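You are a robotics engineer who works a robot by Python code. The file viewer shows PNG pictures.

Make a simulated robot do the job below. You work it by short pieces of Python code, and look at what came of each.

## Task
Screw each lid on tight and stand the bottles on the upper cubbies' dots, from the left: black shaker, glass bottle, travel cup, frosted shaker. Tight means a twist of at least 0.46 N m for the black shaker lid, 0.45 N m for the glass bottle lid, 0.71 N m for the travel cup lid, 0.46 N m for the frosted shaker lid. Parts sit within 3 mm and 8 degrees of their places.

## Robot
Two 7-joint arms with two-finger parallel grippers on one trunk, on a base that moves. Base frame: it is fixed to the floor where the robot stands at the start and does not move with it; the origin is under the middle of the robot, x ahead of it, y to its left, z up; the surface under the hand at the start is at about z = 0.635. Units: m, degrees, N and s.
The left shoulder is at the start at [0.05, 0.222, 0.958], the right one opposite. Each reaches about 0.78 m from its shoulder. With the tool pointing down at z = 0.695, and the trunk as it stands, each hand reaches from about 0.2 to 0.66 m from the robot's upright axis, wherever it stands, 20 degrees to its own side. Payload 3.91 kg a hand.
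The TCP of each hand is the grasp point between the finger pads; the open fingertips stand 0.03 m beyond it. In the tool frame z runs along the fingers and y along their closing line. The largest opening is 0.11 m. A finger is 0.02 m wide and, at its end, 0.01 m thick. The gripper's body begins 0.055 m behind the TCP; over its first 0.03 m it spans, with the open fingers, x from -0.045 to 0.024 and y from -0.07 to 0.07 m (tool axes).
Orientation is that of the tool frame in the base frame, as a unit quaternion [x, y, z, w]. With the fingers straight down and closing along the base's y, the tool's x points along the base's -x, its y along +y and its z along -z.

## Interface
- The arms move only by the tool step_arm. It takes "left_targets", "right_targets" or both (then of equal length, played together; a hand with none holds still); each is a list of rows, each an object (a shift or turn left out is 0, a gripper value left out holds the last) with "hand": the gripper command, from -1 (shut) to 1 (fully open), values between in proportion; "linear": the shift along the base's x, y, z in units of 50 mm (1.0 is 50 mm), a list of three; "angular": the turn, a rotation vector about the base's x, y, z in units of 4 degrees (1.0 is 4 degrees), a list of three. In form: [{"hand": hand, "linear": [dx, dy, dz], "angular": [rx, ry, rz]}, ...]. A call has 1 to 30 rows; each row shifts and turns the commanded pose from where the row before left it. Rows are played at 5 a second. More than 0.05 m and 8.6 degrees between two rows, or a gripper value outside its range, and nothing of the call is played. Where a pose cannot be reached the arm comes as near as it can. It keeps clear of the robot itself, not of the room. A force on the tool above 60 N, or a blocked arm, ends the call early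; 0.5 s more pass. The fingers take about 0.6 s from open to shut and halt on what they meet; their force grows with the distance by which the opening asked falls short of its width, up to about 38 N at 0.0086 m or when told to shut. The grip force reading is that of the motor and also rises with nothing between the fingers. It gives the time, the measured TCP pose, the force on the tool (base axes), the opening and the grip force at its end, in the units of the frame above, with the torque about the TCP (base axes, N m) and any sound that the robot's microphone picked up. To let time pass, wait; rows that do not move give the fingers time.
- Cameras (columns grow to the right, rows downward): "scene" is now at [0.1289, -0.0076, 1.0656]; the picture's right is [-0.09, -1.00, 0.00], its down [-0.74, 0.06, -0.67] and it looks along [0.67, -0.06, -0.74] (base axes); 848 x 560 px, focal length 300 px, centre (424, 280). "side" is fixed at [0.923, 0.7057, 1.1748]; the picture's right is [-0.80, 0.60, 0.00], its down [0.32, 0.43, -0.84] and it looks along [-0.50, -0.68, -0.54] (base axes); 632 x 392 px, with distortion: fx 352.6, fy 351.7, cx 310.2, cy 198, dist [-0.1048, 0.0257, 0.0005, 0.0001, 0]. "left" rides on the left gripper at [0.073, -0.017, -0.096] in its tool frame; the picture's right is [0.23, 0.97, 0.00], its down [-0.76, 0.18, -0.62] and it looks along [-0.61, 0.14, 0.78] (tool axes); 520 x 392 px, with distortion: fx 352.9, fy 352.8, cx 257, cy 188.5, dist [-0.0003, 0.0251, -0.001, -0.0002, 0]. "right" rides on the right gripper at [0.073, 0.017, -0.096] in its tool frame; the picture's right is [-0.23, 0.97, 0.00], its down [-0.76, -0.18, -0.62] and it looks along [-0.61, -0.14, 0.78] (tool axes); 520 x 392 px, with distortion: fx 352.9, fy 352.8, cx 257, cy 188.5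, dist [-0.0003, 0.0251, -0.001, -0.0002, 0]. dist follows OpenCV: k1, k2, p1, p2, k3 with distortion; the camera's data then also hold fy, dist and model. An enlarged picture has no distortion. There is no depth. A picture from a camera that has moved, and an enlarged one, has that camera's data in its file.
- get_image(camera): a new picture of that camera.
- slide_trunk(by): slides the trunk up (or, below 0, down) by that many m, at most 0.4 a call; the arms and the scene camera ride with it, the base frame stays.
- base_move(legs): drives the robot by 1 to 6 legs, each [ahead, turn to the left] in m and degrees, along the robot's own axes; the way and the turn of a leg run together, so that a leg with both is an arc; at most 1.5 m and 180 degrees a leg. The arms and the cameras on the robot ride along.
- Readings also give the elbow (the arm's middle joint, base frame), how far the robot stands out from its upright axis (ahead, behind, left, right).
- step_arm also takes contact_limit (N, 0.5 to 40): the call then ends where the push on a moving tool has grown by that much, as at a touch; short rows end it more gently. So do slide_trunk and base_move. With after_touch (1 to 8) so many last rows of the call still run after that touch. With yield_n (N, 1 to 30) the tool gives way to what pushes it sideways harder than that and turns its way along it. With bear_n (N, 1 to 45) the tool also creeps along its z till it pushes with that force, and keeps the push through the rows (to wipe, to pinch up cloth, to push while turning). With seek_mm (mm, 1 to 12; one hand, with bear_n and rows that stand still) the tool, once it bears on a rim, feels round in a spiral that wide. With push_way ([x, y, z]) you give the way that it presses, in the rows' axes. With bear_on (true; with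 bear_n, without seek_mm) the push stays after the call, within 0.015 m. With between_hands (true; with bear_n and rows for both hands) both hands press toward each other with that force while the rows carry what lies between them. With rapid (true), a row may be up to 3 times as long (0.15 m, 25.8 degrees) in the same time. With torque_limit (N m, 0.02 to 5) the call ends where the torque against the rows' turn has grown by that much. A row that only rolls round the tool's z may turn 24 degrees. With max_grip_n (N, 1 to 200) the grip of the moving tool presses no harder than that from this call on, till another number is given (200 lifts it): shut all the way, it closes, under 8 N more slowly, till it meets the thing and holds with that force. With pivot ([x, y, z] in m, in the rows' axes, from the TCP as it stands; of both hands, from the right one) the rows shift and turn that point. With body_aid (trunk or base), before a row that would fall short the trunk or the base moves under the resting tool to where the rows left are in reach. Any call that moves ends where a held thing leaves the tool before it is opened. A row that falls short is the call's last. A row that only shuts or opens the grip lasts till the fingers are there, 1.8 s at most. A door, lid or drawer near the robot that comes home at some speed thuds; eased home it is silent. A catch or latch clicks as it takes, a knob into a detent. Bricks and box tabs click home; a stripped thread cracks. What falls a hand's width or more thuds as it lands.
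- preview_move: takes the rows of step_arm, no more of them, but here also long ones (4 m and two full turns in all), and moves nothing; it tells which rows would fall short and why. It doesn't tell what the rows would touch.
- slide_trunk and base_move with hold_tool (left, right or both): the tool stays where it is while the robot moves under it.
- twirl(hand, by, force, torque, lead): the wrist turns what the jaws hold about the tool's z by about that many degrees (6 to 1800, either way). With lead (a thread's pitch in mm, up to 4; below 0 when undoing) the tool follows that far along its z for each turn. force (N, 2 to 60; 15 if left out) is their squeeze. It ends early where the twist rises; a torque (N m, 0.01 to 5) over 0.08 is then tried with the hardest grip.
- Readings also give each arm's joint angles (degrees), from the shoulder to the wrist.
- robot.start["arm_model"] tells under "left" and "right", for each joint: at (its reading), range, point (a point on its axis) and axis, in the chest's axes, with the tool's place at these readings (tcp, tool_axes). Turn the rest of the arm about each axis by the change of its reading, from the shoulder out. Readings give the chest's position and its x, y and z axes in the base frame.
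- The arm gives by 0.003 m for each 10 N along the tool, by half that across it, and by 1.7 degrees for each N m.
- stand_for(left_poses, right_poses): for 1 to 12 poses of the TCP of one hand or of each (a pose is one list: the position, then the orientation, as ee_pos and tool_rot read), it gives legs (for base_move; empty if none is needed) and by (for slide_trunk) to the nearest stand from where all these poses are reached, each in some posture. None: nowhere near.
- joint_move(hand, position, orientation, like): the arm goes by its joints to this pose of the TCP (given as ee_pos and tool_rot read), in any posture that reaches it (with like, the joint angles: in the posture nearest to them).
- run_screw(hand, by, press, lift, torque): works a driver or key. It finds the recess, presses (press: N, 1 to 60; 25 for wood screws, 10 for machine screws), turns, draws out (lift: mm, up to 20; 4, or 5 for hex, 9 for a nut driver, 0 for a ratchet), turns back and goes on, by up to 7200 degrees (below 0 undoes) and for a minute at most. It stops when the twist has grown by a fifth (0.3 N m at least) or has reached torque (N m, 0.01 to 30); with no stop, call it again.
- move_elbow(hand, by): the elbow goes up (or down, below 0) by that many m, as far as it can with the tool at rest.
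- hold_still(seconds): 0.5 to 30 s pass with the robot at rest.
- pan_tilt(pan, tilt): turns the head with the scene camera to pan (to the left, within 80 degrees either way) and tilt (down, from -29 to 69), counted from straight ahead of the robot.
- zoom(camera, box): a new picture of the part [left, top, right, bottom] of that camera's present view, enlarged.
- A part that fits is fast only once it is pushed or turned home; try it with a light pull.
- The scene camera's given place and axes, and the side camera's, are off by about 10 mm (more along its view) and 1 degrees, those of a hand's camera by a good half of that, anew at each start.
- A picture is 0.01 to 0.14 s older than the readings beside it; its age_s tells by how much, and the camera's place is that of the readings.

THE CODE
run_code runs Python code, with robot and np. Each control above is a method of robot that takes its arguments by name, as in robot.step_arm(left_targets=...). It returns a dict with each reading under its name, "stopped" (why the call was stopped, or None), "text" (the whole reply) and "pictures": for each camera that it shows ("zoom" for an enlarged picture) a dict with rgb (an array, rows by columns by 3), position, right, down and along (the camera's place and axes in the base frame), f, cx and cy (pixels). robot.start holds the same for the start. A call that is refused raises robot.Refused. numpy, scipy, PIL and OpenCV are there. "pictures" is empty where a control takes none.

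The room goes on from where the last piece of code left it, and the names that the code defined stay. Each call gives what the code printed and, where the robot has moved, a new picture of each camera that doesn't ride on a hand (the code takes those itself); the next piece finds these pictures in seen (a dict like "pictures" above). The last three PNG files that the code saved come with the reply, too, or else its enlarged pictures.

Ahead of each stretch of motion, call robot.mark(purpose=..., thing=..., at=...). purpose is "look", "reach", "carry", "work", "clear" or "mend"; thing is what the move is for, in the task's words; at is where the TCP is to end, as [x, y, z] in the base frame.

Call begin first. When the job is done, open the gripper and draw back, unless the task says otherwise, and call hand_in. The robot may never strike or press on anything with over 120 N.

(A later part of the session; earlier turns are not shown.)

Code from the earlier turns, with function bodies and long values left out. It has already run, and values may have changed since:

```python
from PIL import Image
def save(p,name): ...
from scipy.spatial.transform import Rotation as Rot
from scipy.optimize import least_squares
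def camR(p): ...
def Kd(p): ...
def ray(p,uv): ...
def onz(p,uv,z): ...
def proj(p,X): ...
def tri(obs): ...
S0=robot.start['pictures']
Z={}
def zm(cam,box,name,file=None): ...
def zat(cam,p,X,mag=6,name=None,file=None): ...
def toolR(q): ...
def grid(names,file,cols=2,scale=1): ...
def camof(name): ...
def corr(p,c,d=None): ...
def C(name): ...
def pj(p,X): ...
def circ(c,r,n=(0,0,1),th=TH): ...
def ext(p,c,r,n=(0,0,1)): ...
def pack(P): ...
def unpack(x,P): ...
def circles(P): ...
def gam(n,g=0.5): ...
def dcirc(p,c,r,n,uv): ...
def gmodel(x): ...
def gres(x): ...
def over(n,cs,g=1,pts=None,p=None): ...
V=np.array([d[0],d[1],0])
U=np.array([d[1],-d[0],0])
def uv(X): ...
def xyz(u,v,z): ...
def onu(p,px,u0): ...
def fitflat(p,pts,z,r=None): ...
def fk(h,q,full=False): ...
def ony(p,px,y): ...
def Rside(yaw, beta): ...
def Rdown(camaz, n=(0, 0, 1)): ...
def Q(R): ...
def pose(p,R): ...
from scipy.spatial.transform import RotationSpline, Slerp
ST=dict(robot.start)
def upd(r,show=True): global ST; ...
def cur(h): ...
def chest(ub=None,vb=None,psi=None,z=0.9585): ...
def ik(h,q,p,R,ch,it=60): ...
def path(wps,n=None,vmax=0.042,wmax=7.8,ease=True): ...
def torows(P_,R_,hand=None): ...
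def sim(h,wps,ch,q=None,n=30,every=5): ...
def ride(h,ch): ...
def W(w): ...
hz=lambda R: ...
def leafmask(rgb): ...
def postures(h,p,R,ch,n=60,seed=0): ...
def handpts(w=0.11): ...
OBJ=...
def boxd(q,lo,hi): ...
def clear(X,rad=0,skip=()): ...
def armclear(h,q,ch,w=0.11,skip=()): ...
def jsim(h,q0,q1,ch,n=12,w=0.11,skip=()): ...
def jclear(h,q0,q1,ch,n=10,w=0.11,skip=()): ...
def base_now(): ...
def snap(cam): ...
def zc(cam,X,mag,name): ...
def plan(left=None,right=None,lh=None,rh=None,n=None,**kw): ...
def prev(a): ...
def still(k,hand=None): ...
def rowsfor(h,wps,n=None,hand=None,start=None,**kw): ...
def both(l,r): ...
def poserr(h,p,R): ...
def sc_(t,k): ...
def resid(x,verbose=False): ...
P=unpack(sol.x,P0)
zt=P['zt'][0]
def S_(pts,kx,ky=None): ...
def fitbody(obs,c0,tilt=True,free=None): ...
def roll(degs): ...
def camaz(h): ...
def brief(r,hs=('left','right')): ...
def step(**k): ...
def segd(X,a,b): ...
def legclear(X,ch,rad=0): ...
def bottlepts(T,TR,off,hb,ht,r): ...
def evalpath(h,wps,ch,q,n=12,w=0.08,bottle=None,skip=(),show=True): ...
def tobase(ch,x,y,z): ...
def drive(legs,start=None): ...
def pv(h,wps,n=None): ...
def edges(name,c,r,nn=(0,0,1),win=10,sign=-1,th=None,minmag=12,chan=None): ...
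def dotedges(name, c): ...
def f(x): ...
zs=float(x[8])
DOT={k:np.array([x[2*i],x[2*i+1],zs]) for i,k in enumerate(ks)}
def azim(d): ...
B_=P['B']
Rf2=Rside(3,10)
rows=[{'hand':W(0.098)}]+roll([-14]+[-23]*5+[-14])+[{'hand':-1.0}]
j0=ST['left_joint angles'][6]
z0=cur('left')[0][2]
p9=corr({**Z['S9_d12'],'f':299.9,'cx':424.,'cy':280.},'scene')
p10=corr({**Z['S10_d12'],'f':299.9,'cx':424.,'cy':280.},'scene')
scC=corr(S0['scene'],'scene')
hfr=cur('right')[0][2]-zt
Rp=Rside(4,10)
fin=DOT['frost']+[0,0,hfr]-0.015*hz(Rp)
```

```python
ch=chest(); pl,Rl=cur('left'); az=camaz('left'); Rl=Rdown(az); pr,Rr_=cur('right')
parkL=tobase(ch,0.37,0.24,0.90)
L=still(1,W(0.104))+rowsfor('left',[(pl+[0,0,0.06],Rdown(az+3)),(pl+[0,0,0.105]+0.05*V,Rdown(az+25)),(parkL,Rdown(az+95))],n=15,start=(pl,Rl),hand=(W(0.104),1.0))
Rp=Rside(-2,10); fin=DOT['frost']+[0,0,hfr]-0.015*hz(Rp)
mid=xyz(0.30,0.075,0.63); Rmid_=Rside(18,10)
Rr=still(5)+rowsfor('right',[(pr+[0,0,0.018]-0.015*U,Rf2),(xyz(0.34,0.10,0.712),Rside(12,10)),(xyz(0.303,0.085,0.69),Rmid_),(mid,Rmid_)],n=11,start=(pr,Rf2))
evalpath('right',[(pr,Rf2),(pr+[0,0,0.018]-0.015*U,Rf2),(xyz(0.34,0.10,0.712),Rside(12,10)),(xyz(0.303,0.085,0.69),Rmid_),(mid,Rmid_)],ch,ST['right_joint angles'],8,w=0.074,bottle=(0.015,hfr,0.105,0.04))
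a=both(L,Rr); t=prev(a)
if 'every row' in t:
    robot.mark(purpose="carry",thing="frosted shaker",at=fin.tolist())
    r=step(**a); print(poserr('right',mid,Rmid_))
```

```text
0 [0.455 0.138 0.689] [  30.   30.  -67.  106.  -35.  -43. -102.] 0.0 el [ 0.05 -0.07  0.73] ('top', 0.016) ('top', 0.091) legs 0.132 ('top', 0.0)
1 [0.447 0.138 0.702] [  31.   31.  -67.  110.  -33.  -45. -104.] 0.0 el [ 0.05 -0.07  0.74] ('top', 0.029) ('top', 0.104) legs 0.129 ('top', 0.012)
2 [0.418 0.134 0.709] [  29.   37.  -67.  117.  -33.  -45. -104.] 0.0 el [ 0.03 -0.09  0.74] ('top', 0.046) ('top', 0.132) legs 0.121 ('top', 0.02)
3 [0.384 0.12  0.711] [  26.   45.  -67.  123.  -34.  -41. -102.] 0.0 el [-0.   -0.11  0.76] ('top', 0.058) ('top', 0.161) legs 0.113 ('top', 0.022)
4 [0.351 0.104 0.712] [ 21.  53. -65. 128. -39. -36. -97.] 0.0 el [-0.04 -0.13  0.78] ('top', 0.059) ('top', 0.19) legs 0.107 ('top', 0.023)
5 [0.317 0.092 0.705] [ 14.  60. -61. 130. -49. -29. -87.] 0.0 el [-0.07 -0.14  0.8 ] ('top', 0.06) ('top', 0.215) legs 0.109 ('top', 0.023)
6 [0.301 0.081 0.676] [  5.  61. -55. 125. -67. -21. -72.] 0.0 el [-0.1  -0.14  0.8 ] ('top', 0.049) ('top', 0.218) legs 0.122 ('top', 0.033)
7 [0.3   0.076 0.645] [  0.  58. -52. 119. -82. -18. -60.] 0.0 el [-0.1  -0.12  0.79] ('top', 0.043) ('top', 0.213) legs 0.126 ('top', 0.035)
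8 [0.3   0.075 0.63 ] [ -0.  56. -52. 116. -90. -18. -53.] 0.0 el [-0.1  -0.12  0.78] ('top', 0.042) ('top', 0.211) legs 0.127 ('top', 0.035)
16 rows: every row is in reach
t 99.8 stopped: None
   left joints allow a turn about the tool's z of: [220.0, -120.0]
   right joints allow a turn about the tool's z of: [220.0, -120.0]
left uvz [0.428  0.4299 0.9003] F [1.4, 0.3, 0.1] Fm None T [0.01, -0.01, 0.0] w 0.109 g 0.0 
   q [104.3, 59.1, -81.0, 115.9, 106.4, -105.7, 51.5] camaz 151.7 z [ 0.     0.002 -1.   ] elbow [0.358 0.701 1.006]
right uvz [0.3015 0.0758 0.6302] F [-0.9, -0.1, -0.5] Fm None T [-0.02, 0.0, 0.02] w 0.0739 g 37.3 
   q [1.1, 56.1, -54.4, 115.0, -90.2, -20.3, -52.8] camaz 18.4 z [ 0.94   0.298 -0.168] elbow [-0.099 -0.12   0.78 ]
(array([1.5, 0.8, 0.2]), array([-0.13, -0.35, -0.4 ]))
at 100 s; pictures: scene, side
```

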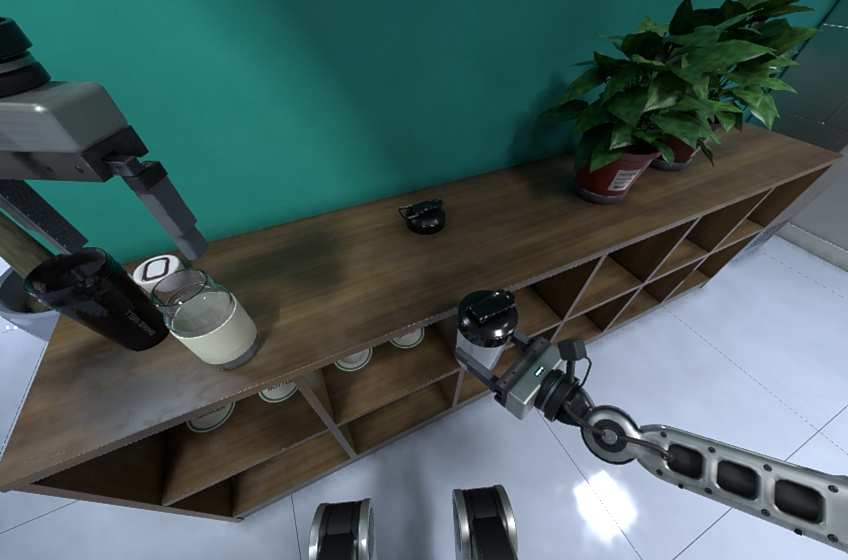

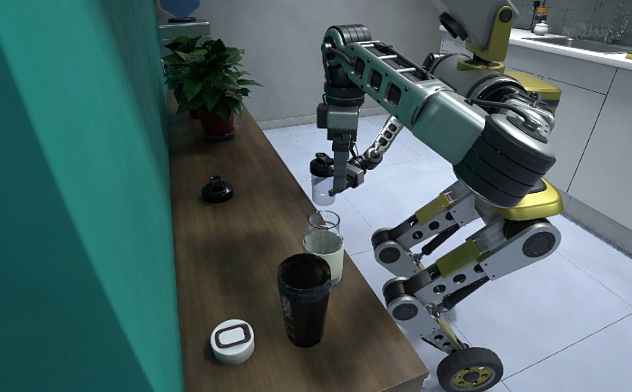

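```python
r=upd(robot.base_move(legs=[[0.0,38.0]],hold_tool='right'),False); brief(r); print(base_now(),poserr('right',mid,Rmid_))
zc('right',DOT['frost'],1,'R19')
hovf=fin+[0,0,0.011]
wp=[(xyz(0.302,0.09,0.54),Rside(15,10)),(xyz(0.33,0.118,0.455),Rside(8,10)),(xyz(0.42,0.133,0.432),Rp),(hovf,Rp)]
evalpath('right',[cur('right')]+wp,chest(),ST['right_joint angles'],10,w=0.074,bottle=(0.015,hfr,0.105,0.045))
print(pv('right',wp+[(fin-[0,0,.004],Rp)],n=16))
```

```text
t 105.9 stopped: None
left uvz [0.2785 0.6743 0.8995] F [-0.2, 0.0, -0.1] Fm None T [0.04, 0.01, 0.0] w 0.109 g 0.1 
   q [103.8, 58.9, -80.5, 115.8, 106.2, -106.0, 52.0] camaz -170.1 z [-0.002  0.001 -1.   ] elbow [0.061 0.845 1.005]
right uvz [0.2997 0.0749 0.6307] F [-0.4, -0.8, -1.2] Fm None T [0.02, 0.0, 0.02] w 0.0739 g 38.1 
   q [-35.7, 78.3, -56.6, 121.2, -90.0, -80.9, -41.4] camaz 17.3 z [ 0.941  0.293 -0.169] elbow [ 0.169 -0.146  0.891]
(array([-0.    ,  0.334 ,  0.9611]), np.float64(17.7)) (array([-0.3, -0.1,  0.7]), array([ 0.  , -0.27, -0.73]))
0 [0.3   0.075 0.631] [-36.  78. -57. 122. -90. -81. -42.] 0.0 el [ 0.17 -0.15  0.89] ('top', 0.043) ('top', 0.211) legs 0.108 ('top', 0.03)
1 [0.3   0.077 0.612] [-35.  75. -57. 118. -91. -79. -41.] 0.0 el [ 0.16 -0.15  0.88] ('top', 0.043) ('top', 0.209) legs 0.1 ('top', 0.03)
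2 [0.301 0.083 0.573] [-32.  66. -57. 110. -92. -76. -40.] 0.0 el [ 0.14 -0.13  0.84] ('div2', 0.043) ('top', 0.209) legs 0.083 ('top', 0.029)
3 [0.303 0.093 0.528] [-28.  57. -57.  99. -94. -73. -38.] 0.0 el [ 0.12 -0.11  0.8 ] ('div2', 0.042) ('div2', 0.21) legs 0.06 ('top', 0.026)
4 [0.313 0.106 0.485] [-23.  48. -57.  88. -95. -71. -37.] 0.0 el [ 0.11 -0.08  0.76] ('div2', 0.039) ('div2', 0.204) legs 0.041 ('top', 0.029)
5 [0.338 0.121 0.45 ] [-17.  39. -56.  78. -93. -69. -36.] 0.0 el [ 0.11 -0.05  0.73] ('div2', 0.033) ('div2', 0.186) legs 0.026 ('div2', 0.041)
6 [0.381 0.13  0.438] [-12.  34. -54.  72. -89. -66. -37.] 0.0 el [ 0.12 -0.02  0.71] ('div2', 0.036) ('div2', 0.153) legs 0.015 ('shelf', 0.03)
7 [0.427 0.133 0.431] [ -6.  31. -51.  66. -86. -63. -38.] 0.0 el [0.14 0.   0.7 ] ('div2', 0.024) ('div2', 0.12) legs 0.017 ('shelf', 0.022)
8 [0.472 0.133 0.424] [  1.  29. -52.  58. -87. -58. -35.] 0.0 el [0.17 0.02 0.69] ('div2', 0.019) ('div2', 0.083) legs 0.036 ('shelf', 0.016)
9 [0.512 0.131 0.421] [  7.  26. -52.  49. -88. -55. -31.] 0.0 el [0.19 0.04 0.69] ('div2', 0.018) ('div2', 0.057) legs 0.057 ('shelf', 0.012)
10 [0.53 0.13 0.42] [ 10.  25. -53.  45. -89. -53. -29.] 0.0 el [0.21 0.05 0.69] ('div2', 0.017) ('div2', 0.046) legs 0.07 ('shelf', 0.011)
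right hand would fall short: row 11 (row 11: the arm would meet the robot's body; short by 0.028 m and 2.0 degrees; another posture of the arm reaches the last pose; with body_aid the robot looks for a place from which the rows are in reach)
at 106 s; pictures: scene, side, 255_zoom.png
```

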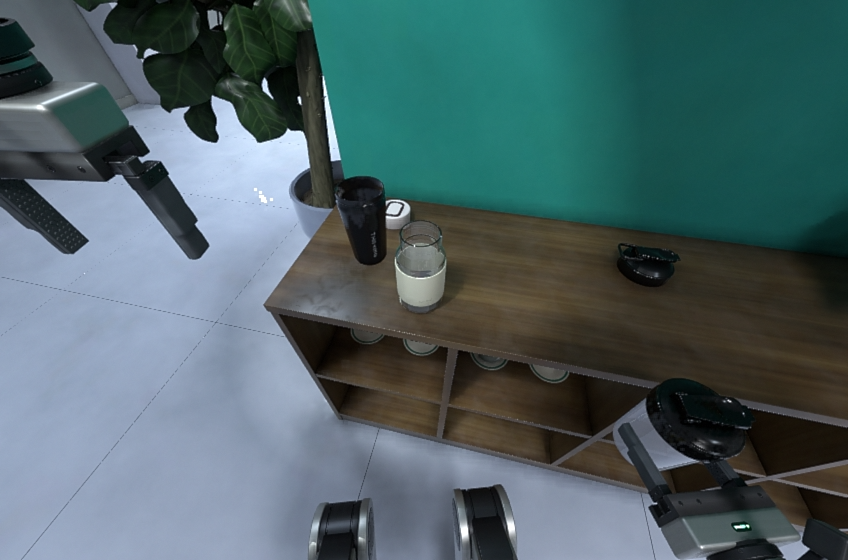

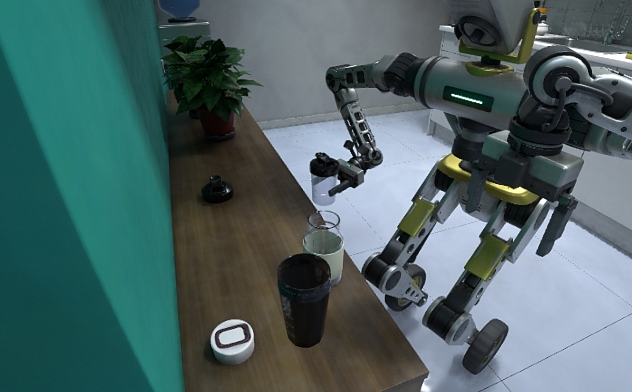

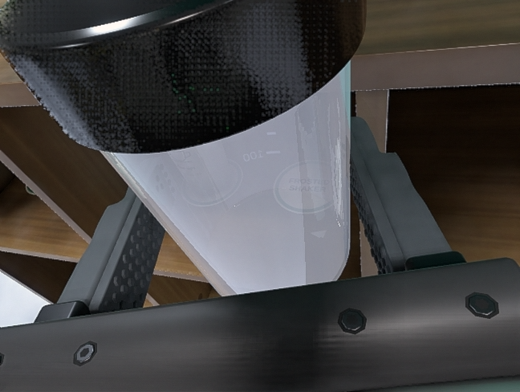

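```python
Rp=Rside(0,10); fin=DOT['frost']+[0,0,hfr]-0.015*hz(Rp); hovf=fin+[0,0,0.011]
for zz,yw,vv in [(0.46,10,0.130),(0.445,10,0.130),(0.46,6,0.13),(0.46,14,0.137)]:
    wp=[(xyz(0.302,0.085,0.55),Rside(17,10)),(xyz(0.335,0.11,zz+0.012),Rside(yw+5,10)),(xyz(0.42,vv,zz-0.005),Rside(yw,10)),(xyz(0.48,0.133,0.44),Rside(3,10)),(hovf,Rp)]
    print(zz,yw,pv('right',wp+[(fin-[0,0,.004],Rp)],n=24))
zz,yw,vv=0.46,10,0.13
wp=[(xyz(0.302,0.085,0.55),Rside(17,10)),(xyz(0.335,0.11,zz+0.012),Rside(yw+5,10)),(xyz(0.42,vv,zz-0.005),Rside(yw,10)),(xyz(0.48,0.133,0.44),Rside(3,10)),(hovf,Rp)]
evalpath('right',[cur('right')]+wp,chest(),ST['right_joint angles'],16,w=0.074,bottle=(0.015,hfr,0.105,0.045))
```

```text
0.46 10 every row is in reach
0.445 10 every row is in reach
0.46 6 every row is in reach
0.46 14 every row is in reach
0 [0.3   0.075 0.631] [-36.  78. -57. 122. -90. -81. -42.] 0.0 el [ 0.17 -0.15  0.89] ('top', 0.043) ('top', 0.211) legs 0.108 ('top', 0.03)
1 [0.3   0.076 0.62 ] [-35.  76. -57. 119. -91. -80. -41.] 0.0 el [ 0.16 -0.15  0.88] ('top', 0.043) ('top', 0.21) legs 0.105 ('top', 0.03)
2 [0.3   0.078 0.598] [-34.  72. -57. 115. -92. -78. -40.] 0.0 el [ 0.15 -0.14  0.87] ('div2', 0.043) ('top', 0.208) legs 0.097 ('top', 0.032)
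3 [0.301 0.081 0.572] [-32.  67. -57. 109. -93. -75. -39.] 0.0 el [ 0.14 -0.14  0.84] ('div2', 0.042) ('top', 0.207) legs 0.086 ('top', 0.029)
4 [0.302 0.086 0.547] [-29.  62. -57. 103. -95. -73. -37.] 0.0 el [ 0.13 -0.13  0.82] ('div2', 0.041) ('top', 0.207) legs 0.074 ('top', 0.031)
5 [0.307 0.091 0.522] [-27.  57. -57.  97. -96. -72. -36.] 0.0 el [ 0.12 -0.11  0.8 ] ('div2', 0.037) ('div2', 0.204) legs 0.064 ('top', 0.023)
6 [0.316 0.098 0.498] [-24.  53. -58.  91. -97. -70. -34.] 0.0 el [ 0.12 -0.1   0.78] ('div2', 0.032) ('div2', 0.196) legs 0.057 ('top', 0.017)
7 [0.329 0.107 0.478] [-20.  49. -58.  85. -97. -68. -33.] 0.0 el [ 0.12 -0.08  0.76] ('div2', 0.027) ('div2', 0.184) legs 0.051 ('top', 0.031)
8 [0.35  0.116 0.467] [-17.  46. -57.  82. -96. -65. -33.] 0.0 el [ 0.12 -0.07  0.75] ('div2', 0.029) ('div2', 0.165) legs 0.049 ('div2', 0.033)
9 [0.375 0.122 0.462] [-14.  44. -56.  80. -94. -63. -34.] 0.0 el [ 0.13 -0.06  0.74] ('div2', 0.029) ('div2', 0.144) legs 0.052 ('div2', 0.038)
10 [0.4   0.127 0.459] [-11.  42. -55.  77. -93. -60. -34.] 0.0 el [ 0.14 -0.05  0.73] ('div2', 0.023) ('div2', 0.122) legs 0.054 ('div2', 0.042)
11 [0.425 0.13  0.454] [ -8.  40. -54.  74. -92. -58. -34.] 0.0 el [ 0.15 -0.04  0.72] ('div2', 0.008) ('div2', 0.101) legs 0.056 ('div2', 0.045)
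12 [0.451 0.132 0.448] [ -4.  37. -53.  70. -90. -57. -35.] 0.0 el [ 0.16 -0.02  0.71] ('div2', 0.011) ('div2', 0.084) legs 0.056 ('shelf', 0.039)
13 [0.476 0.133 0.441] [ -1.  34. -52.  64. -88. -55. -35.] 0.0 el [ 0.17 -0.01  0.7 ] ('div2', 0.013) ('div2', 0.069) legs 0.057 ('shelf', 0.033)
14 [0.5   0.132 0.433] [  3.  31. -52.  57. -89. -54. -33.] 0.0 el [0.18 0.01 0.7 ] ('div2', 0.015) ('div2', 0.055) legs 0.063 ('shelf', 0.024)
15 [0.521 0.13  0.424] [  8.  28. -53.  49. -90. -53. -29.] 0.0 el [0.2  0.03 0.69] ('div2', 0.015) ('div2', 0.044) legs 0.07 ('shelf', 0.015)
16 [0.53  0.129 0.42 ] [ 10.  26. -53.  45. -91. -52. -27.] 0.0 el [0.21 0.04 0.69] ('div2', 0.014) ('div2', 0.04) legs 0.075 ('shelf', 0.011)
at 106 s; pictures: scene, side
```

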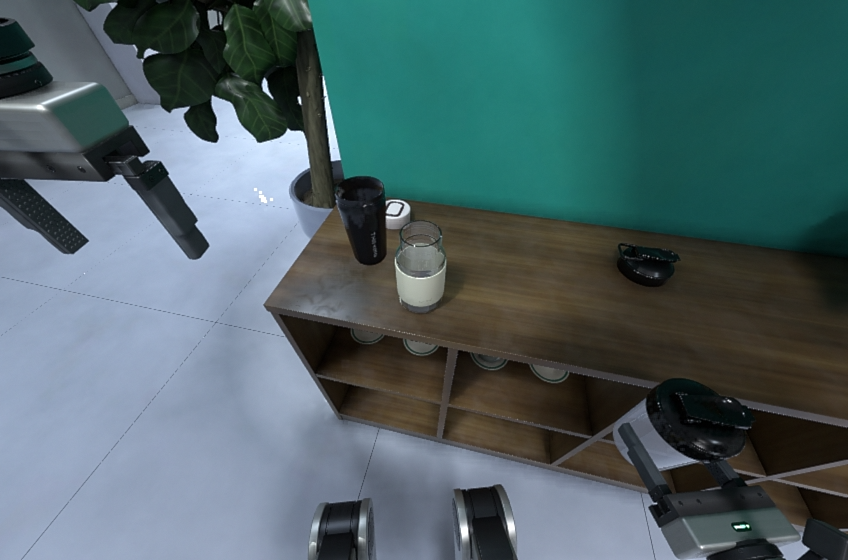

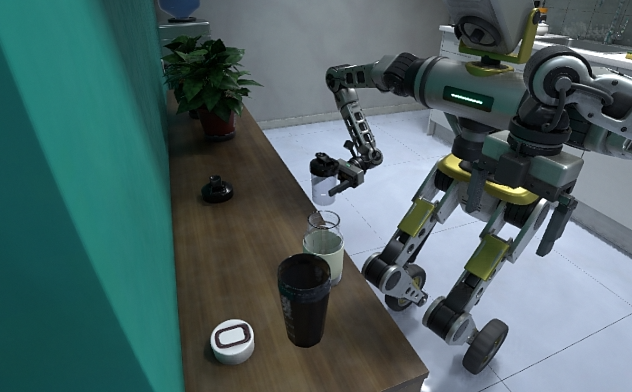

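```python
wp4=[(xyz(0.300,0.087,0.55),Rside(16,10)),(xyz(0.330,0.114,0.472),Rside(11,10)),(xyz(0.42,0.137,0.455),Rside(6,10)),(xyz(0.48,0.136,0.44),Rside(2,10)),(hovf,Rp)]
a=dict(right_targets=rowsfor('right',wp4,vmax=0.032)); t=prev(a)
assert 'every row' in t
r=step(**a); print(poserr('right',hovf,Rp))
zc('right',DOT['frost']+[0,0,.012],1.6,'R20'); zc('scene',DOT['frost'],6,'S20')
cb=cur('right')[0]+0.015*hz(Rp)-[0,0,hfr]
cs=[(DOT['frost'],0.05),(cb+[0,0,.001],0.0358)]
Image.fromarray(over('R20',cs,0.7)).resize((1040,784),Image.LANCZOS).save('d5.png'); save({'rgb':over('S20',cs,0.7)},'d6.png')
```

```text
14 rows: every row is in reach
t 109.2 stopped: None
   right joints allow a turn about the tool's z of: [190.0, -140.0]
left uvz [0.2784 0.6743 0.8994] F [-0.4, -0.3, 0.5] Fm None T [0.01, -0.01, -0.01] w 0.109 g 0.1 
   q [103.8, 58.9, -80.5, 115.8, 106.2, -106.0, 52.0] camaz -170.1 z [-0.002  0.001 -1.   ] elbow [0.059 0.847 1.006]
right uvz [0.5318 0.1287 0.4184] F [-0.7, -0.5, -1.5] Fm None T [-0.04, 0.01, -0.02] w 0.0739 g 38.2 
   q [10.5, 25.4, -53.6, 42.8, -91.6, -52.2, -25.4] camaz 0.2 z [ 0.985  0.002 -0.172] elbow [0.208 0.048 0.691]
(array([ 1.7, -0.6, -1.3]), array([-0.04, -0.07,  0.12]))
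at 109 s; pictures: scene, side, d5.png, d6.png
```

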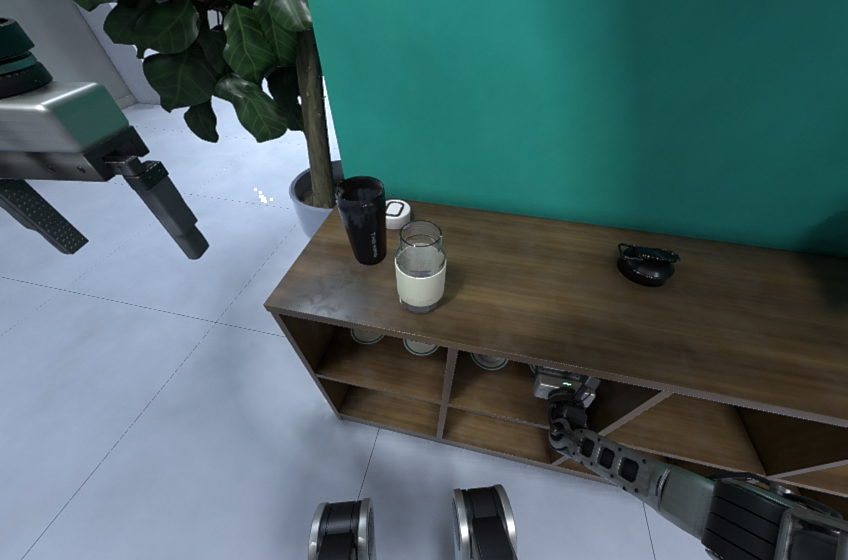

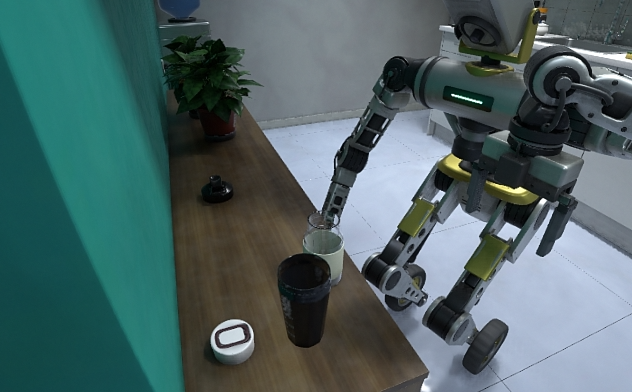

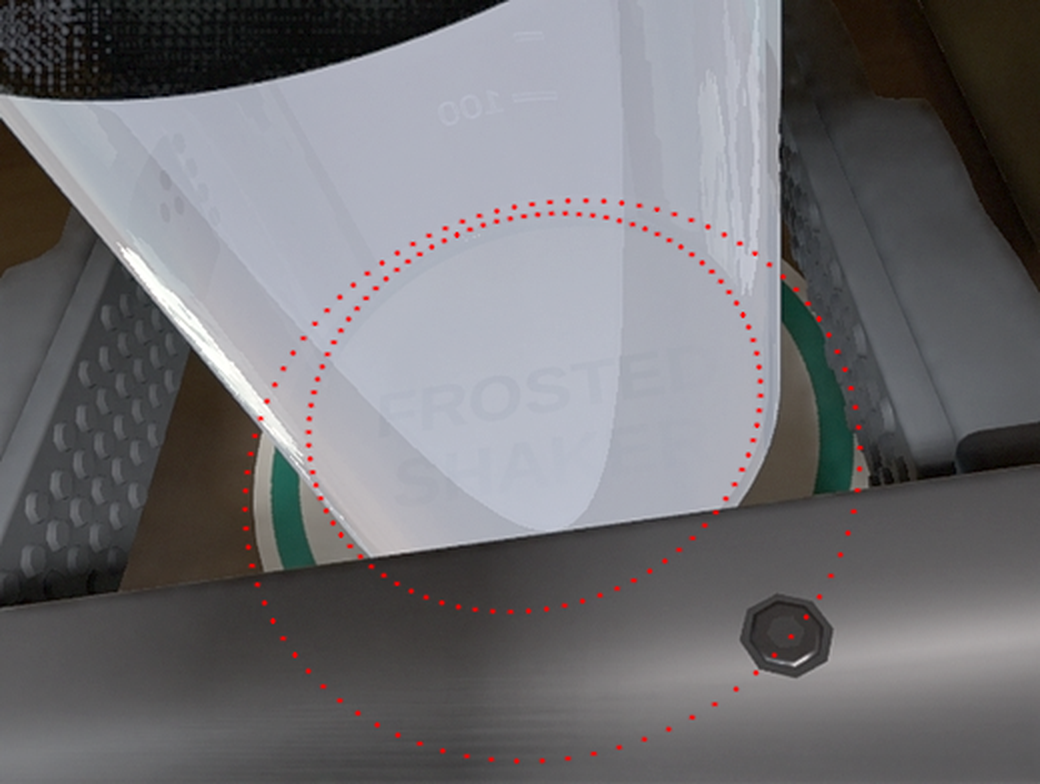

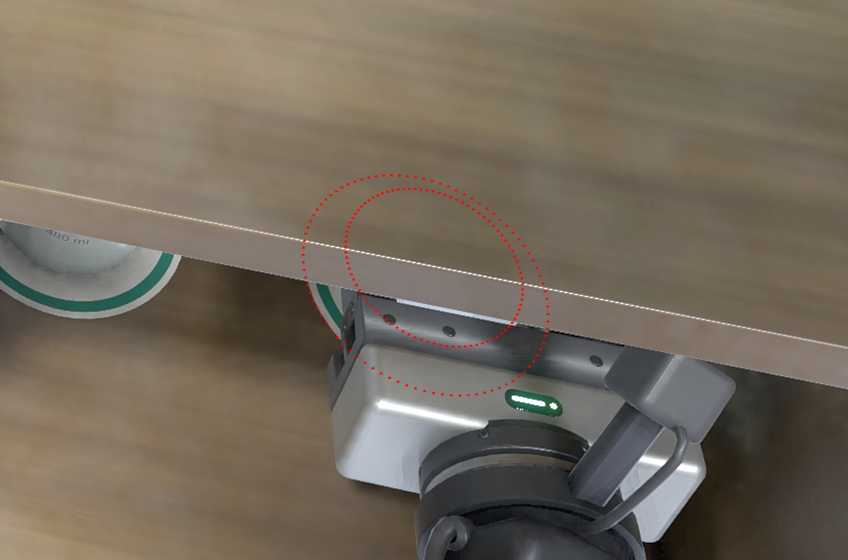

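```python
def flat(name,pts,z,r,c0):
    s=least_squares(lambda y:dcirc(C(name),[y[0],y[1],z],r,(0,0,1),pts),c0[:2],x_scale=0.01); print(uv([*s.x,z]),s.fun.round(1)); return s.x
cd=flat('R20',S_([(253,500),(256,540),(265,570),(262,445),(868,470),(855,385),(830,315),(790,265)],2),zs,0.05,DOT['frost'])
cbb=flat('R20',S_([(778,420),(765,465),(738,507),(345,528),(372,556)],2),cb[2]+0.001,0.0358,cb)
cbi=flat('R20',S_([(345,340),(400,280),(470,240),(560,221),(640,228),(720,272)],2),cb[2]+0.002,0.0345,cb)
print(uv([*(cd-cbb),0])*1000,uv([*(cd-cbi),0])*1000)
```

```text
[0.5463 0.1278 0.3576] [ 0.4  0.8  0.1 -1.5  0.8 -2.3  0.4  1.3]
[0.5456 0.1263 0.3683] [ 1.   0.6 -1.2  1.2 -0.6]
[0.5455 0.1267 0.3693] [ 2.3  0.1 -1.1 -1.6  0.2  1.9]
[0.6553 1.4685 0.    ] [0.7595 1.0266 0.    ]
at 109 s; pictures: none, as the robot has not moved
```

```python
d=xyz(0.0006,0.0012,0)
r=step(right_targets=[{'linear':((d+[0,0,-0.006])/0.05).tolist()},{'linear':[0,0,-0.0035/0.05]},{'linear':[0,0,-0.001/0.05]}])
ch=chest(); OBJ['frost']=(DOT['frost'][:2],0.042,zs+0.155)
gB=np.r_[B_[:2],zt+0.0315]
for az in (90,-90):
    print('camaz',az)
    for q,el in sorted(postures('right',gB+[0,0,0.10],Rdown(az),ch,24),key=lambda a:-a[1][2])[:8]: print(q.round(0),el.round(2))
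spotB=xyz(0.435,0.575,0)
print('spot')
for q,el in sorted(postures('right',spotB+[0,0,0.83],Rdown(90),ch,24),key=lambda a:-a[1][2])[:8]: print(q.round(0),el.round(2))
```

```text
t 109.9 stopped: None
   right joints allow a turn about the tool's z of: [190.0, -150.0]
left uvz [0.2779 0.6745 0.8997] F [-0.1, -0.2, 0.0] Fm None T [-0.01, 0.02, 0.01] w 0.109 g 0.0 
   q [103.8, 58.9, -80.5, 115.8, 106.2, -106.0, 52.0] camaz -170.1 z [-0.002  0.001 -1.   ] elbow [0.059 0.847 1.006]
right uvz [0.5313 0.1306 0.4113] F [-1.6, 0.0, 6.7] Fm None T [0.09, 0.0, 0.02] w 0.0739 g 38.5 
   q [12.3, 23.0, -54.9, 37.0, -93.4, -53.0, -21.6] camaz -0.4 z [ 0.986  0.004 -0.168] elbow [0.21  0.061 0.688]
camaz 90
[-56. 146.  -1.  60. 160. -61.  88.] [0.37 0.05 1.08]
[-56. 146.  -1.  60. 160. -61.  88.] [0.37 0.05 1.08]
[ 118.   15.  147.   60. -155.  -62.   66.] [0.39 0.13 1.08]
[-61. 131.  31.  60. 126. -70. 102.] [ 0.36 -0.01  1.04]
[ 102.   58. -112.   60.  -79.   83.  -72.] [ 0.35 -0.04  0.99]
[  90.   -0.   91.   60.   90.   90. -132.] [0.4  0.21 0.96]
[ 87.  59. -85.  60.  88. -91. 109.] [ 0.35 -0.04  0.95]
[  67.   54.  -46.   60. -115.  104.  -74.] [ 0.35 -0.03  0.9 ]
camaz -90
[-56. 147.  -2.  60. 162. -61. -93.] [0.37 0.05 1.08]
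[-56. 144.   3.  60. 154. -62. -89.] [0.37 0.04 1.08]
[-58. 136.  20.  60. -44.  67.  99.] [0.36 0.   1.06]
[-66. 127.  43.  60. -63.  75. 105.] [ 0.36 -0.03  1.03]
[  97.    1.  103.   60. -102.  -83. -131.] [0.4  0.21 0.99]
[  98.   58. -105.   60.  -82.   85.  109.] [ 0.35 -0.04  0.98]
[ 80.  58. -72.  60.  81. -95. -72.] [ 0.35 -0.04  0.94]
[ 73.  56. -60.  60.  74. -99. -72.] [ 0.35 -0.04  0.92]
spot
[ 109.  -13. -112.   51.  -59.   83.  -14.] [0.35 0.3  1.05]
[ 108.  -12. -109.   51.  118.  -84.  167.] [0.35 0.3  1.04]
[ 97. -11. -89.  51. -84.  94. -10.] [0.36 0.3  1.  ]
[  91.  -11.  -77.   51.   83. -100.  170.] [0.37 0.3  0.97]
[  88.  -12.  -72.   51. -102.  103.  -11.] [0.36 0.3  0.96]
[  86.  -13.  -67.   51. -109.  106.  -11.] [0.36 0.31 0.95]
[  80.  -16.  -55.   51.   57. -112.  166.] [0.35 0.32 0.92]
[  80.  -16.  -54.   51.   56. -112.  165.] [0.35 0.32 0.92]
at 110 s; pictures: scene, side
```

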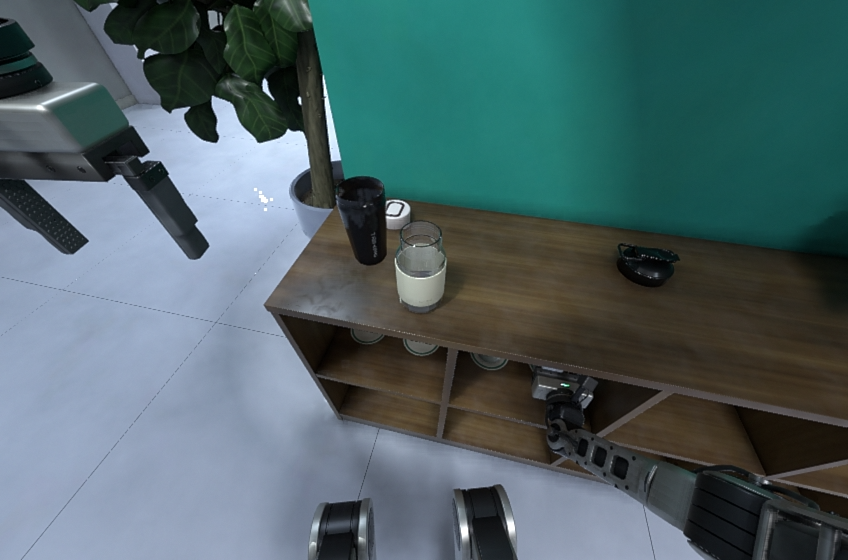

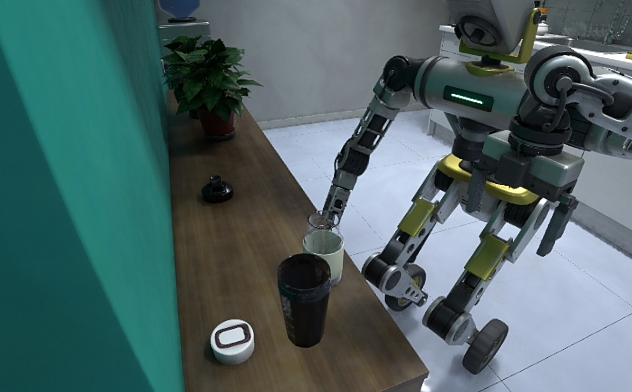

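```python
res=[]
qs=ik('right',[-30,65,-57,108,-92,-75,-40],xyz(0.30,0.08,0.58),Rside(17,10),ch)[0]
for (u_,v_,z_,yw) in [(0.30,0.08,0.58,17),(0.29,0.03,0.66,22),(0.29,-0.02,0.72,30),(0.25,0.02,0.60,25)]:
    q0,e0,_=ik('right',qs,xyz(u_,v_,z_),Rside(yw,10),ch)
    for up,back in [(0.08,0),(0.15,0.03),(0.12,0.10)]:
        for az,seed in [(-90,[95,58,-100,60,-85,87,109]),(90,[90,58,-90,60,88,-90,109]),(-120,[95,58,-100,60,-85,87,79]),(60,[90,58,-90,60,88,-90,79])]:
            q1,e1,_=ik('right',seed,gB+[0,0,up]-back*U,Rdown(az),ch)
            if max(e0,e1)<1e-3: res.append((jclear('right',q0,q1,ch,14),(u_,v_,z_,yw),up,back,az,q0.round(0),q1.round(0)))
res.sort(key=lambda a:-a[0][0])
for r_ in res[:14]: print(r_)
```

```text
((-0.003, 'top'), (0.29, -0.02, 0.72, 30), 0.12, 0.1, 60, array([ -45.,  108.,  -69.,  120.,  -99., -102.,  -18.]), array([ 92.,  78., -89.,  94.,  91., -93., 153.]))
((-0.011, 'top'), (0.29, -0.02, 0.72, 30), 0.15, 0.03, 60, array([ -45.,  108.,  -69.,  120.,  -99., -102.,  -18.]), array([ 95.,  65., -88.,  71.,  90., -97., 144.]))
((-0.012, 'top'), (0.29, 0.03, 0.66, 22), 0.12, 0.1, -90, array([-42.,  91., -60., 121., -94., -89., -31.]), array([ 101.,   78., -100.,   94.,  -88.,   91.,  123.]))
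((-0.012, 'top'), (0.29, 0.03, 0.66, 22), 0.12, 0.1, 90, array([-42.,  91., -60., 121., -94., -89., -31.]), array([ 92.,  78., -89.,  94.,  91., -93., 123.]))
((-0.012, 'top'), (0.29, 0.03, 0.66, 22), 0.12, 0.1, -120, array([-42.,  91., -60., 121., -94., -89., -31.]), array([ 101.,   78., -100.,   94.,  -88.,   91.,  153.]))
((-0.012, 'top'), (0.29, 0.03, 0.66, 22), 0.12, 0.1, 60, array([-42.,  91., -60., 121., -94., -89., -31.]), array([ 92.,  78., -89.,  94.,  91., -93., 153.]))
((-0.012, 'top'), (0.29, -0.02, 0.72, 30), 0.15, 0.03, 90, array([ -45.,  108.,  -69.,  120.,  -99., -102.,  -18.]), array([ 95.,  65., -88.,  71.,  90., -97., 114.]))
((-0.012, 'top'), (0.29, -0.02, 0.72, 30), 0.12, 0.1, -90, array([ -45.,  108.,  -69.,  120.,  -99., -102.,  -18.]), array([ 101.,   78., -100.,   94.,  -88.,   91.,  123.]))
((-0.012, 'top'), (0.29, -0.02, 0.72, 30), 0.12, 0.1, 90, array([ -45.,  108.,  -69.,  120.,  -99., -102.,  -18.]), array([ 92.,  78., -89.,  94.,  91., -93., 123.]))
((-0.012, 'top'), (0.25, 0.02, 0.6, 25), 0.12, 0.1, -90, array([ -41.,   78.,  -62.,  106., -103.,  -87.,  -27.]), array([ 101.,   78., -100.,   94.,  -88.,   91.,  123.]))
((-0.012, 'top'), (0.25, 0.02, 0.6, 25), 0.12, 0.1, 90, array([ -41.,   78.,  -62.,  106., -103.,  -87.,  -27.]), array([ 92.,  78., -89.,  94.,  91., -93., 123.]))
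((-0.012, 'top'), (0.25, 0.02, 0.6, 25), 0.12, 0.1, 60, array([ -41.,   78.,  -62.,  106., -103.,  -87.,  -27.]), array([ 92.,  78., -89.,  94.,  91., -93., 153.]))
((-0.013, 'link top'), (0.29, 0.03, 0.66, 22), 0.15, 0.03, 90, array([-42.,  91., -60., 121., -94., -89., -31.]), array([ 95.,  65., -88.,  71.,  90., -97., 114.]))
((-0.014, 'B'), (0.29, 0.03, 0.66, 22), 0.15, 0.03, -120, array([-42.,  91., -60., 121., -94., -89., -31.]), array([ 103.,   64., -100.,   71.,  -85.,   93.,  144.]))
at 110 s; pictures: none, as the robot has not moved
```

```python
res=[]
for (u_,v_,z_,yw) in [(0.30,0.10,0.50,15),(0.30,0.08,0.58,17),(0.27,0.03,0.62,22)]:
    q0,e0,_=ik('right',qs,xyz(u_,v_,z_),Rside(yw,10),ch)
    for tu,tv,tz in [(0.25,-0.15,0.72),(0.32,-0.12,0.74),(0.32,-0.12,0.82),(0.25,-0.2,0.8),(0.38,-0.05,0.80),(0.3,-0.05,0.75),(0.2,-0.2,0.72)]:
        for az,seed in [(-90,[70,100,-80,115,-88,88,90]),(90,[70,100,-80,115,90,-90,90]),(-150,[70,100,-80,115,-88,88,40]),(-150,[20,110,-30,115,-88,88,40])]:
            q1,e1,el=ik('right',seed,xyz(tu,tv,tz),Rdown(az),ch)
            if max(e0,e1)<1e-3: res.append((jclear('right',q0,q1,ch,12),(u_,v_,z_,yw),(tu,tv,tz),az,q0.round(0),q1.round(0),uv(el).round(2)))
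res.sort(key=lambda a:-a[0][0])
for r_ in res[:22]: print(r_)
```

```text
((0.0, 'top'), (0.27, 0.03, 0.62, 22), (0.3, -0.05, 0.75), -150, array([-40.,  82., -60., 113., -98., -86., -31.]), array([ 41., 132., -72., 134., -80.,  54., 172.]), array([ 0.07, -0.12,  1.1 ]))
((-0.002, 'top'), (0.27, 0.03, 0.62, 22), (0.3, -0.05, 0.75), -150, array([-40.,  82., -60., 113., -98., -86., -31.]), array([ 25., 137., -66., 134., -73.,  42., 168.]), array([ 0.11, -0.09,  1.15]))
((-0.005, 'div2'), (0.27, 0.03, 0.62, 22), (0.3, -0.05, 0.75), -90, array([-40.,  82., -60., 113., -98., -86., -31.]), array([ 71., 128., -86., 134., -89.,  74., 114.]), array([ 0.04, -0.15,  1.02]))
((-0.007, 'top'), (0.27, 0.03, 0.62, 22), (0.32, -0.12, 0.82), 90, array([-40.,  82., -60., 113., -98., -86., -31.]), array([ 76., 129., -75., 119., 100., -90.,  99.]), array([ 0.03, -0.15,  1.01]))
((-0.008, 'top'), (0.3, 0.08, 0.58, 17), (0.3, -0.05, 0.75), -150, array([-32.,  69., -57., 111., -93., -76., -39.]), array([ 41., 132., -72., 134., -80.,  54., 172.]), array([ 0.07, -0.12,  1.1 ]))
((-0.01, 'top'), (0.27, 0.03, 0.62, 22), (0.25, -0.15, 0.72), -90, array([-40.,  82., -60., 113., -98., -86., -31.]), array([ 70., 139., -97., 121., -87.,  65.,  89.]), array([-0.01, -0.12,  1.03]))
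((-0.01, 'top'), (0.27, 0.03, 0.62, 22), (0.25, -0.15, 0.72), -150, array([-40.,  82., -60., 113., -98., -86., -31.]), array([ 68., 139., -97., 121., -86.,  63., 148.]), array([-0.01, -0.12,  1.04]))
((-0.01, 'top'), (0.27, 0.03, 0.62, 22), (0.2, -0.2, 0.72), -150, array([-40.,  82., -60., 113., -98., -86., -31.]), array([  65.,  145., -101.,  114.,  -80.,   59.,  132.]), array([-0.03, -0.11,  1.05]))
((-0.01, 'top'), (0.27, 0.03, 0.62, 22), (0.2, -0.2, 0.72), -150, array([-40.,  82., -60., 113., -98., -86., -31.]), array([  43.,  141., -100.,  114.,  -64.,   41.,  125.]), array([ 0.03, -0.1 ,  1.12]))
((-0.011, 'top'), (0.3, 0.1, 0.5, 15), (0.25, -0.15, 0.72), -150, array([-25.,  52., -58.,  92., -97., -72., -36.]), array([ 35., 137., -89., 121., -69.,  39., 142.]), array([ 0.07, -0.1 ,  1.13]))
((-0.011, 'top'), (0.3, 0.1, 0.5, 15), (0.32, -0.12, 0.82), -150, array([-25.,  52., -58.,  92., -97., -72., -36.]), array([ 39., 139., -64., 119., -62.,  63., 150.]), array([ 0.06, -0.1 ,  1.13]))
((-0.011, 'top'), (0.3, 0.1, 0.5, 15), (0.3, -0.05, 0.75), -150, array([-25.,  52., -58.,  92., -97., -72., -36.]), array([ 25., 137., -66., 134., -73.,  42., 168.]), array([ 0.11, -0.09,  1.15]))
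((-0.011, 'top'), (0.3, 0.1, 0.5, 15), (0.2, -0.2, 0.72), -150, array([-25.,  52., -58.,  92., -97., -72., -36.]), array([  43.,  141., -100.,  114.,  -64.,   41.,  125.]), array([ 0.03, -0.1 ,  1.12]))
((-0.011, 'top'), (0.3, 0.08, 0.58, 17), (0.25, -0.15, 0.72), -150, array([-32.,  69., -57., 111., -93., -76., -39.]), array([ 68., 139., -97., 121., -86.,  63., 148.]), array([-0.01, -0.12,  1.04]))
((-0.011, 'top'), (0.3, 0.08, 0.58, 17), (0.32, -0.12, 0.74), -90, array([-32.,  69., -57., 111., -93., -76., -39.]), array([ 71., 127., -88., 119., -86.,  72., 100.]), array([ 0.05, -0.15,  1.02]))
((-0.011, 'top'), (0.3, 0.08, 0.58, 17), (0.25, -0.2, 0.8), -90, array([-32.,  69., -57., 111., -93., -76., -39.]), array([ 73., 141., -83., 111., -79.,  82.,  77.]), array([-0.02, -0.12,  1.03]))
((-0.011, 'top'), (0.3, 0.08, 0.58, 17), (0.25, -0.2, 0.8), -150, array([-32.,  69., -57., 111., -93., -76., -39.]), array([ 72., 141., -83., 111., -78.,  81., 137.]), array([-0.02, -0.12,  1.03]))
((-0.011, 'top'), (0.3, 0.08, 0.58, 17), (0.38, -0.05, 0.8), -150, array([-32.,  69., -57., 111., -93., -76., -39.]), array([ 23., 129., -47., 120., -64.,  59., 167.]), array([ 0.13, -0.11,  1.13]))
((-0.011, 'top'), (0.3, 0.08, 0.58, 17), (0.3, -0.05, 0.75), -150, array([-32.,  69., -57., 111., -93., -76., -39.]), array([ 25., 137., -66., 134., -73.,  42., 168.]), array([ 0.11, -0.09,  1.15]))
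((-0.011, 'top'), (0.3, 0.08, 0.58, 17), (0.2, -0.2, 0.72), -150, array([-32.,  69., -57., 111., -93., -76., -39.]), array([  65.,  145., -101.,  114.,  -80.,   59.,  132.]), array([-0.03, -0.11,  1.05]))
((-0.011, 'top'), (0.27, 0.03, 0.62, 22), (0.25, -0.15, 0.72), 90, array([-40.,  82., -60., 113., -98., -86., -31.]), array([ 71., 139., -97., 121.,  92., -66.,  89.]), array([-0.01, -0.12,  1.03]))
((-0.011, 'top'), (0.27, 0.03, 0.62, 22), (0.32, -0.12, 0.74), -90, array([-40.,  82., -60., 113., -98., -86., -31.]), array([ 71., 127., -88., 119., -86.,  72., 100.]), array([ 0.05, -0.15,  1.02]))
at 110 s; pictures: none, as the robot has not moved
```

```python
p,R=cur('right'); p1=p+[0,0,0.001]
wpOut=[(p1-0.055*hz(Rp)+[0,0,0.012]+0.003*V,Rp),(xyz(0.42,0.137,0.455),Rside(6,10)),(xyz(0.335,0.114,0.474),Rside(11,10)),(xyz(0.305,0.09,0.54),Rside(16,22))]
def Rgen(yaw,beta,roll_): return Rside(yaw,beta)@Rot.from_euler('z',-roll_,degrees=True).as_matrix()   # roll_ >0 is anticlockwise seen from behind/above
azB=-139; RB=Rdown(azB)
wpB=[(xyz(0.30,0.05,0.64),Rgen(20,55,35)),(xyz(0.34,0.02,0.735),Rgen(20,80,85)),(xyz(0.50,0.025,0.77),Rgen(20,90,150)),(gB+[0,0,0.085]-0.005*U,Rgen(20,90,198)),(gB+[0,0,0.06],RB)]
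q=evalpath('right',[(p1,Rp)]+wpOut,ch,ST['right_joint angles'],6,w=0.092,skip=('frost',))
q=evalpath('right',[wpOut[-1]]+wpB,ch,q,20,w=0.11)
hbl=0.06; Rb=Rside(-6,10); bl=P['black']; gb=np.r_[bl[:2],zt+hbl]-0.015*hz(Rb)
preb=gb-0.12*hz(Rb)+[0,0,0.03]
Rm=Slerp([0,1],Rot.from_matrix([cur('left')[1],Rb]))
print('left',uv(Rm(0.5).as_matrix()[:,2]))
wpLb=[(xyz(0.33,0.61,0.82),Rm(0.6).as_matrix()),(preb,Rb)]
q=evalpath('left',[cur('left')]+wpLb,ch,ST['left_joint angles'],12,w=0.11)
```

```text
0 [0.531 0.131 0.412] [ 12.  24. -54.  39. -93. -53. -23.] 0.0 el [0.21 0.06 0.69] ('div2', 0.016) ('div2', 0.041) legs 0.074 None
1 [0.506 0.132 0.416] [  6.  26. -53.  48. -91. -54. -28.] 0.0 el [0.19 0.04 0.69] ('div2', 0.017) ('div2', 0.056) legs 0.058 None
2 [0.454 0.135 0.435] [ -3.  32. -52.  65. -89. -58. -36.] 0.0 el [ 0.16 -0.    0.7 ] ('div2', 0.018) ('div2', 0.09) legs 0.041 None
3 [0.396 0.134 0.461] [-12.  40. -53.  79. -90. -62. -38.] 0.0 el [ 0.13 -0.04  0.73] ('div2', 0.029) ('div2', 0.134) legs 0.036 None
4 [0.336 0.114 0.474] [-20.  45. -55.  85. -95. -68. -36.] 0.0 el [ 0.11 -0.07  0.75] ('div2', 0.021) ('div2', 0.183) legs 0.042 None
5 [0.31  0.097 0.516] [-29.  59. -54. 103. -87. -64. -43.] 0.0 el [ 0.12 -0.12  0.81] ('div2', 0.032) ('div2', 0.196) legs 0.062 None
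6 [0.305 0.09  0.54 ] [-32.  66. -53. 111. -82. -64. -45.] 0.0 el [ 0.14 -0.13  0.84] ('div2', 0.036) ('div2', 0.196) legs 0.076 None
0 [0.305 0.09  0.54 ] [-32.  66. -53. 111. -82. -64. -45.] 0.0 el [ 0.14 -0.13  0.84] ('div2', 0.033) ('div2', 0.196) legs 0.076 None
1 [0.304 0.086 0.55 ] [-33.  71. -53. 115. -79. -63. -49.] 0.0 el [ 0.15 -0.14  0.86] ('div2', 0.032) ('top', 0.193) legs 0.085 None
2 [0.302 0.076 0.572] [-35.  81. -52. 123. -71. -61. -57.] 0.0 el [ 0.18 -0.15  0.9 ] ('div2', 0.029) ('top', 0.185) legs 0.105 None
3 [0.3   0.066 0.597] [-36.  93. -52. 131. -62. -58. -65.] 0.0 el [ 0.22 -0.14  0.96] ('div2', 0.026) ('top', 0.182) legs 0.129 None
4 [0.3   0.057 0.62 ] [-36. 106. -52. 138. -54. -55. -71.] 0.0 el [ 0.25 -0.12  1.01] ('top', 0.021) ('top', 0.185) legs 0.145 None
5 [0.3   0.049 0.643] [-36. 118. -52. 143. -46. -51. -75.] 0.0 el [ 0.28 -0.09  1.06] ('top', 0.019) ('top', 0.193) legs 0.16 None
6 [0.303 0.04  0.667] [-34. 131. -53. 144. -51. -43. -73.] 0.006 el [ 0.29 -0.05  1.11] ('top', 0.024) ('top', 0.199) legs 0.17 None
7 [0.311 0.032 0.691] [-28. 141. -55. 144. -57. -32. -70.] 0.007 el [ 0.29 -0.02  1.15] ('top', 0.041) ('top', 0.211) legs 0.175 None
8 [0.322 0.025 0.713] [-16. 144. -54. 144. -55. -14. -79.] 0.0 el [ 0.24 -0.02  1.18] ('top', 0.06) ('plant', 0.22) legs 0.175 None
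9 [0.334 0.02  0.73 ] [-12. 147. -50. 141. -42.  -0. -97.] 0.0 el [ 0.23 -0.01  1.2 ] ('top', 0.073) ('plant', 0.209) legs 0.182 None
10 [0.349 0.02  0.74 ] [-10. 147. -45. 138. -52.   9. -95.] 0.0 el [ 0.22 -0.01  1.2 ] ('top', 0.081) ('plant', 0.2) legs 0.192 None
11 [0.373 0.021 0.75 ] [ -10.  147.  -40.  133.  -41.   17. -114.] 0.0 el [ 0.22 -0.01  1.2 ] ('top', 0.089) ('plant', 0.185) legs 0.212 None
12 [0.403 0.022 0.758] [ -14.  146.  -34.  126.  -35.   24. -130.] 0.0 el [ 0.24 -0.01  1.19] ('top', 0.086) ('plant', 0.171) legs 0.241 None
13 [0.437 0.023 0.765] [ -19.  146.  -28.  118.  -31.   30. -143.] 0.0 el [0.26 0.   1.19] ('top', 0.092) ('plant', 0.163) legs 0.258 None
14 [0.472 0.024 0.769] [ -24.  146.  -23.  109.  -28.   36. -155.] 0.0 el [0.28 0.01 1.18] ('top', 0.099) ('plant', 0.163) legs 0.261 None
15 [0.504 0.025 0.77 ] [ -30.  146.  -18.  101.  -27.   42. -167.] 0.0 el [0.3  0.02 1.16] ('B', 0.084) ('plant', 0.17) legs 0.26 None
16 [0.538 0.027 0.769] [ -35.  139.   -7.   91.  -38.   50. -172.] 0.0 el [ 0.31 -0.01  1.13] ('B', 0.068) ('wall', 0.165) legs 0.275 None
17 [0.575 0.029 0.767] [ -51.  120.   30.   80.  -67.   70. -172.] 0.0 el [ 0.32 -0.06  1.05] ('B', 0.048) ('wall', 0.128) legs 0.314 None
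18 [0.607 0.031 0.761] [ -66.  117.   53.   77.  -80.   76. -172.] 0.033 el [ 0.33 -0.06  1.01] ('B', 0.047) ('wall', 0.114) legs 0.32 None
19 [0.626 0.031 0.754] [ -66.  119.   51.   78.  -82.   71. -172.] 0.064 el [ 0.33 -0.06  1.01] ('B', 0.039) ('wall', 0.114) legs 0.317 None
20 [0.631 0.031 0.73 ] [ -66.  121.   45.   78.  -82.   65. -172.] 0.071 el [ 0.34 -0.05  1.02] ('B', 0.022) ('wall', 0.117) legs 0.314 None
left [ 0.4611 -0.6277 -0.6272]
0 [0.278 0.674 0.9  ] [ 104.   59.  -81.  116.  106. -106.   52.] 0.0 el [0.06 0.84 1.01] ('glass', 0.214) ('black', 0.335) legs 0.173 None
1 [0.279 0.67  0.897] [ 101.   60.  -78.  116.  108. -104.   56.] 0.0 el [0.06 0.85 1.  ] ('glass', 0.207) ('black', 0.334) legs 0.173 None
2 [0.282 0.66  0.889] [ 94.  63. -72. 116. 110. -99.  65.] 0.0 el [0.05 0.85 0.98] ('glass', 0.194) ('black', 0.332) legs 0.176 None
3 [0.288 0.649 0.878] [ 88.  66. -69. 117. 113. -90.  74.] 0.0 el [0.03 0.86 0.96] ('glass', 0.181) ('black', 0.328) legs 0.185 None
4 [0.296 0.638 0.866] [ 83.  71. -69. 119. 115. -77.  81.] 0.0 el [0.01 0.86 0.95] ('glass', 0.171) ('black', 0.321) legs 0.186 None
5 [0.306 0.628 0.852] [ 78.  75. -70. 122. 115. -63.  89.] 0.0 el [-0.01  0.86  0.95] ('black', 0.154) ('black', 0.314) legs 0.179 None
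6 [0.317 0.619 0.837] [ 73.  78. -73. 125. 114. -48.  98.] 0.0 el [-0.03  0.86  0.94] ('black', 0.137) ('top', 0.301) legs 0.176 None
7 [0.329 0.61  0.821] [ 68.  79. -76. 128. 108. -31. 110.] 0.0 el [-0.04  0.86  0.94] ('black', 0.123) ('top', 0.274) legs 0.178 None
8 [0.344 0.602 0.803] [ 65.  78. -82. 130.  83. -15. 141.] 0.0 el [-0.04  0.86  0.93] ('black', 0.111) ('top', 0.247) legs 0.188 None
9 [0.363 0.595 0.782] [ 15.  62. -34. 130.  48. -24. 169.] 0.0 el [-0.05  0.82  0.82] ('black', 0.097) ('top', 0.218) legs 0.191 None
10 [0.385 0.588 0.759] [  0.  37. -19. 128.  35. -33. 170.] 0.0 el [-0.05  0.73  0.72] ('glass', 0.065) ('top', 0.187) legs 0.151 None
11 [0.405 0.583 0.738] [ -4.  17. -15. 124.  23. -35. 170.] 0.0 el [-0.05  0.64  0.67] ('glass', 0.04) ('top', 0.159) legs 0.082 None
12 [0.415 0.581 0.728] [ -6.   9. -14. 121.  19. -34. 170.] 0.0 el [-0.04  0.6   0.67] ('glass', 0.032) ('top', 0.145) legs 0.043 None
at 110 s; pictures: none, as the robot has not moved
```

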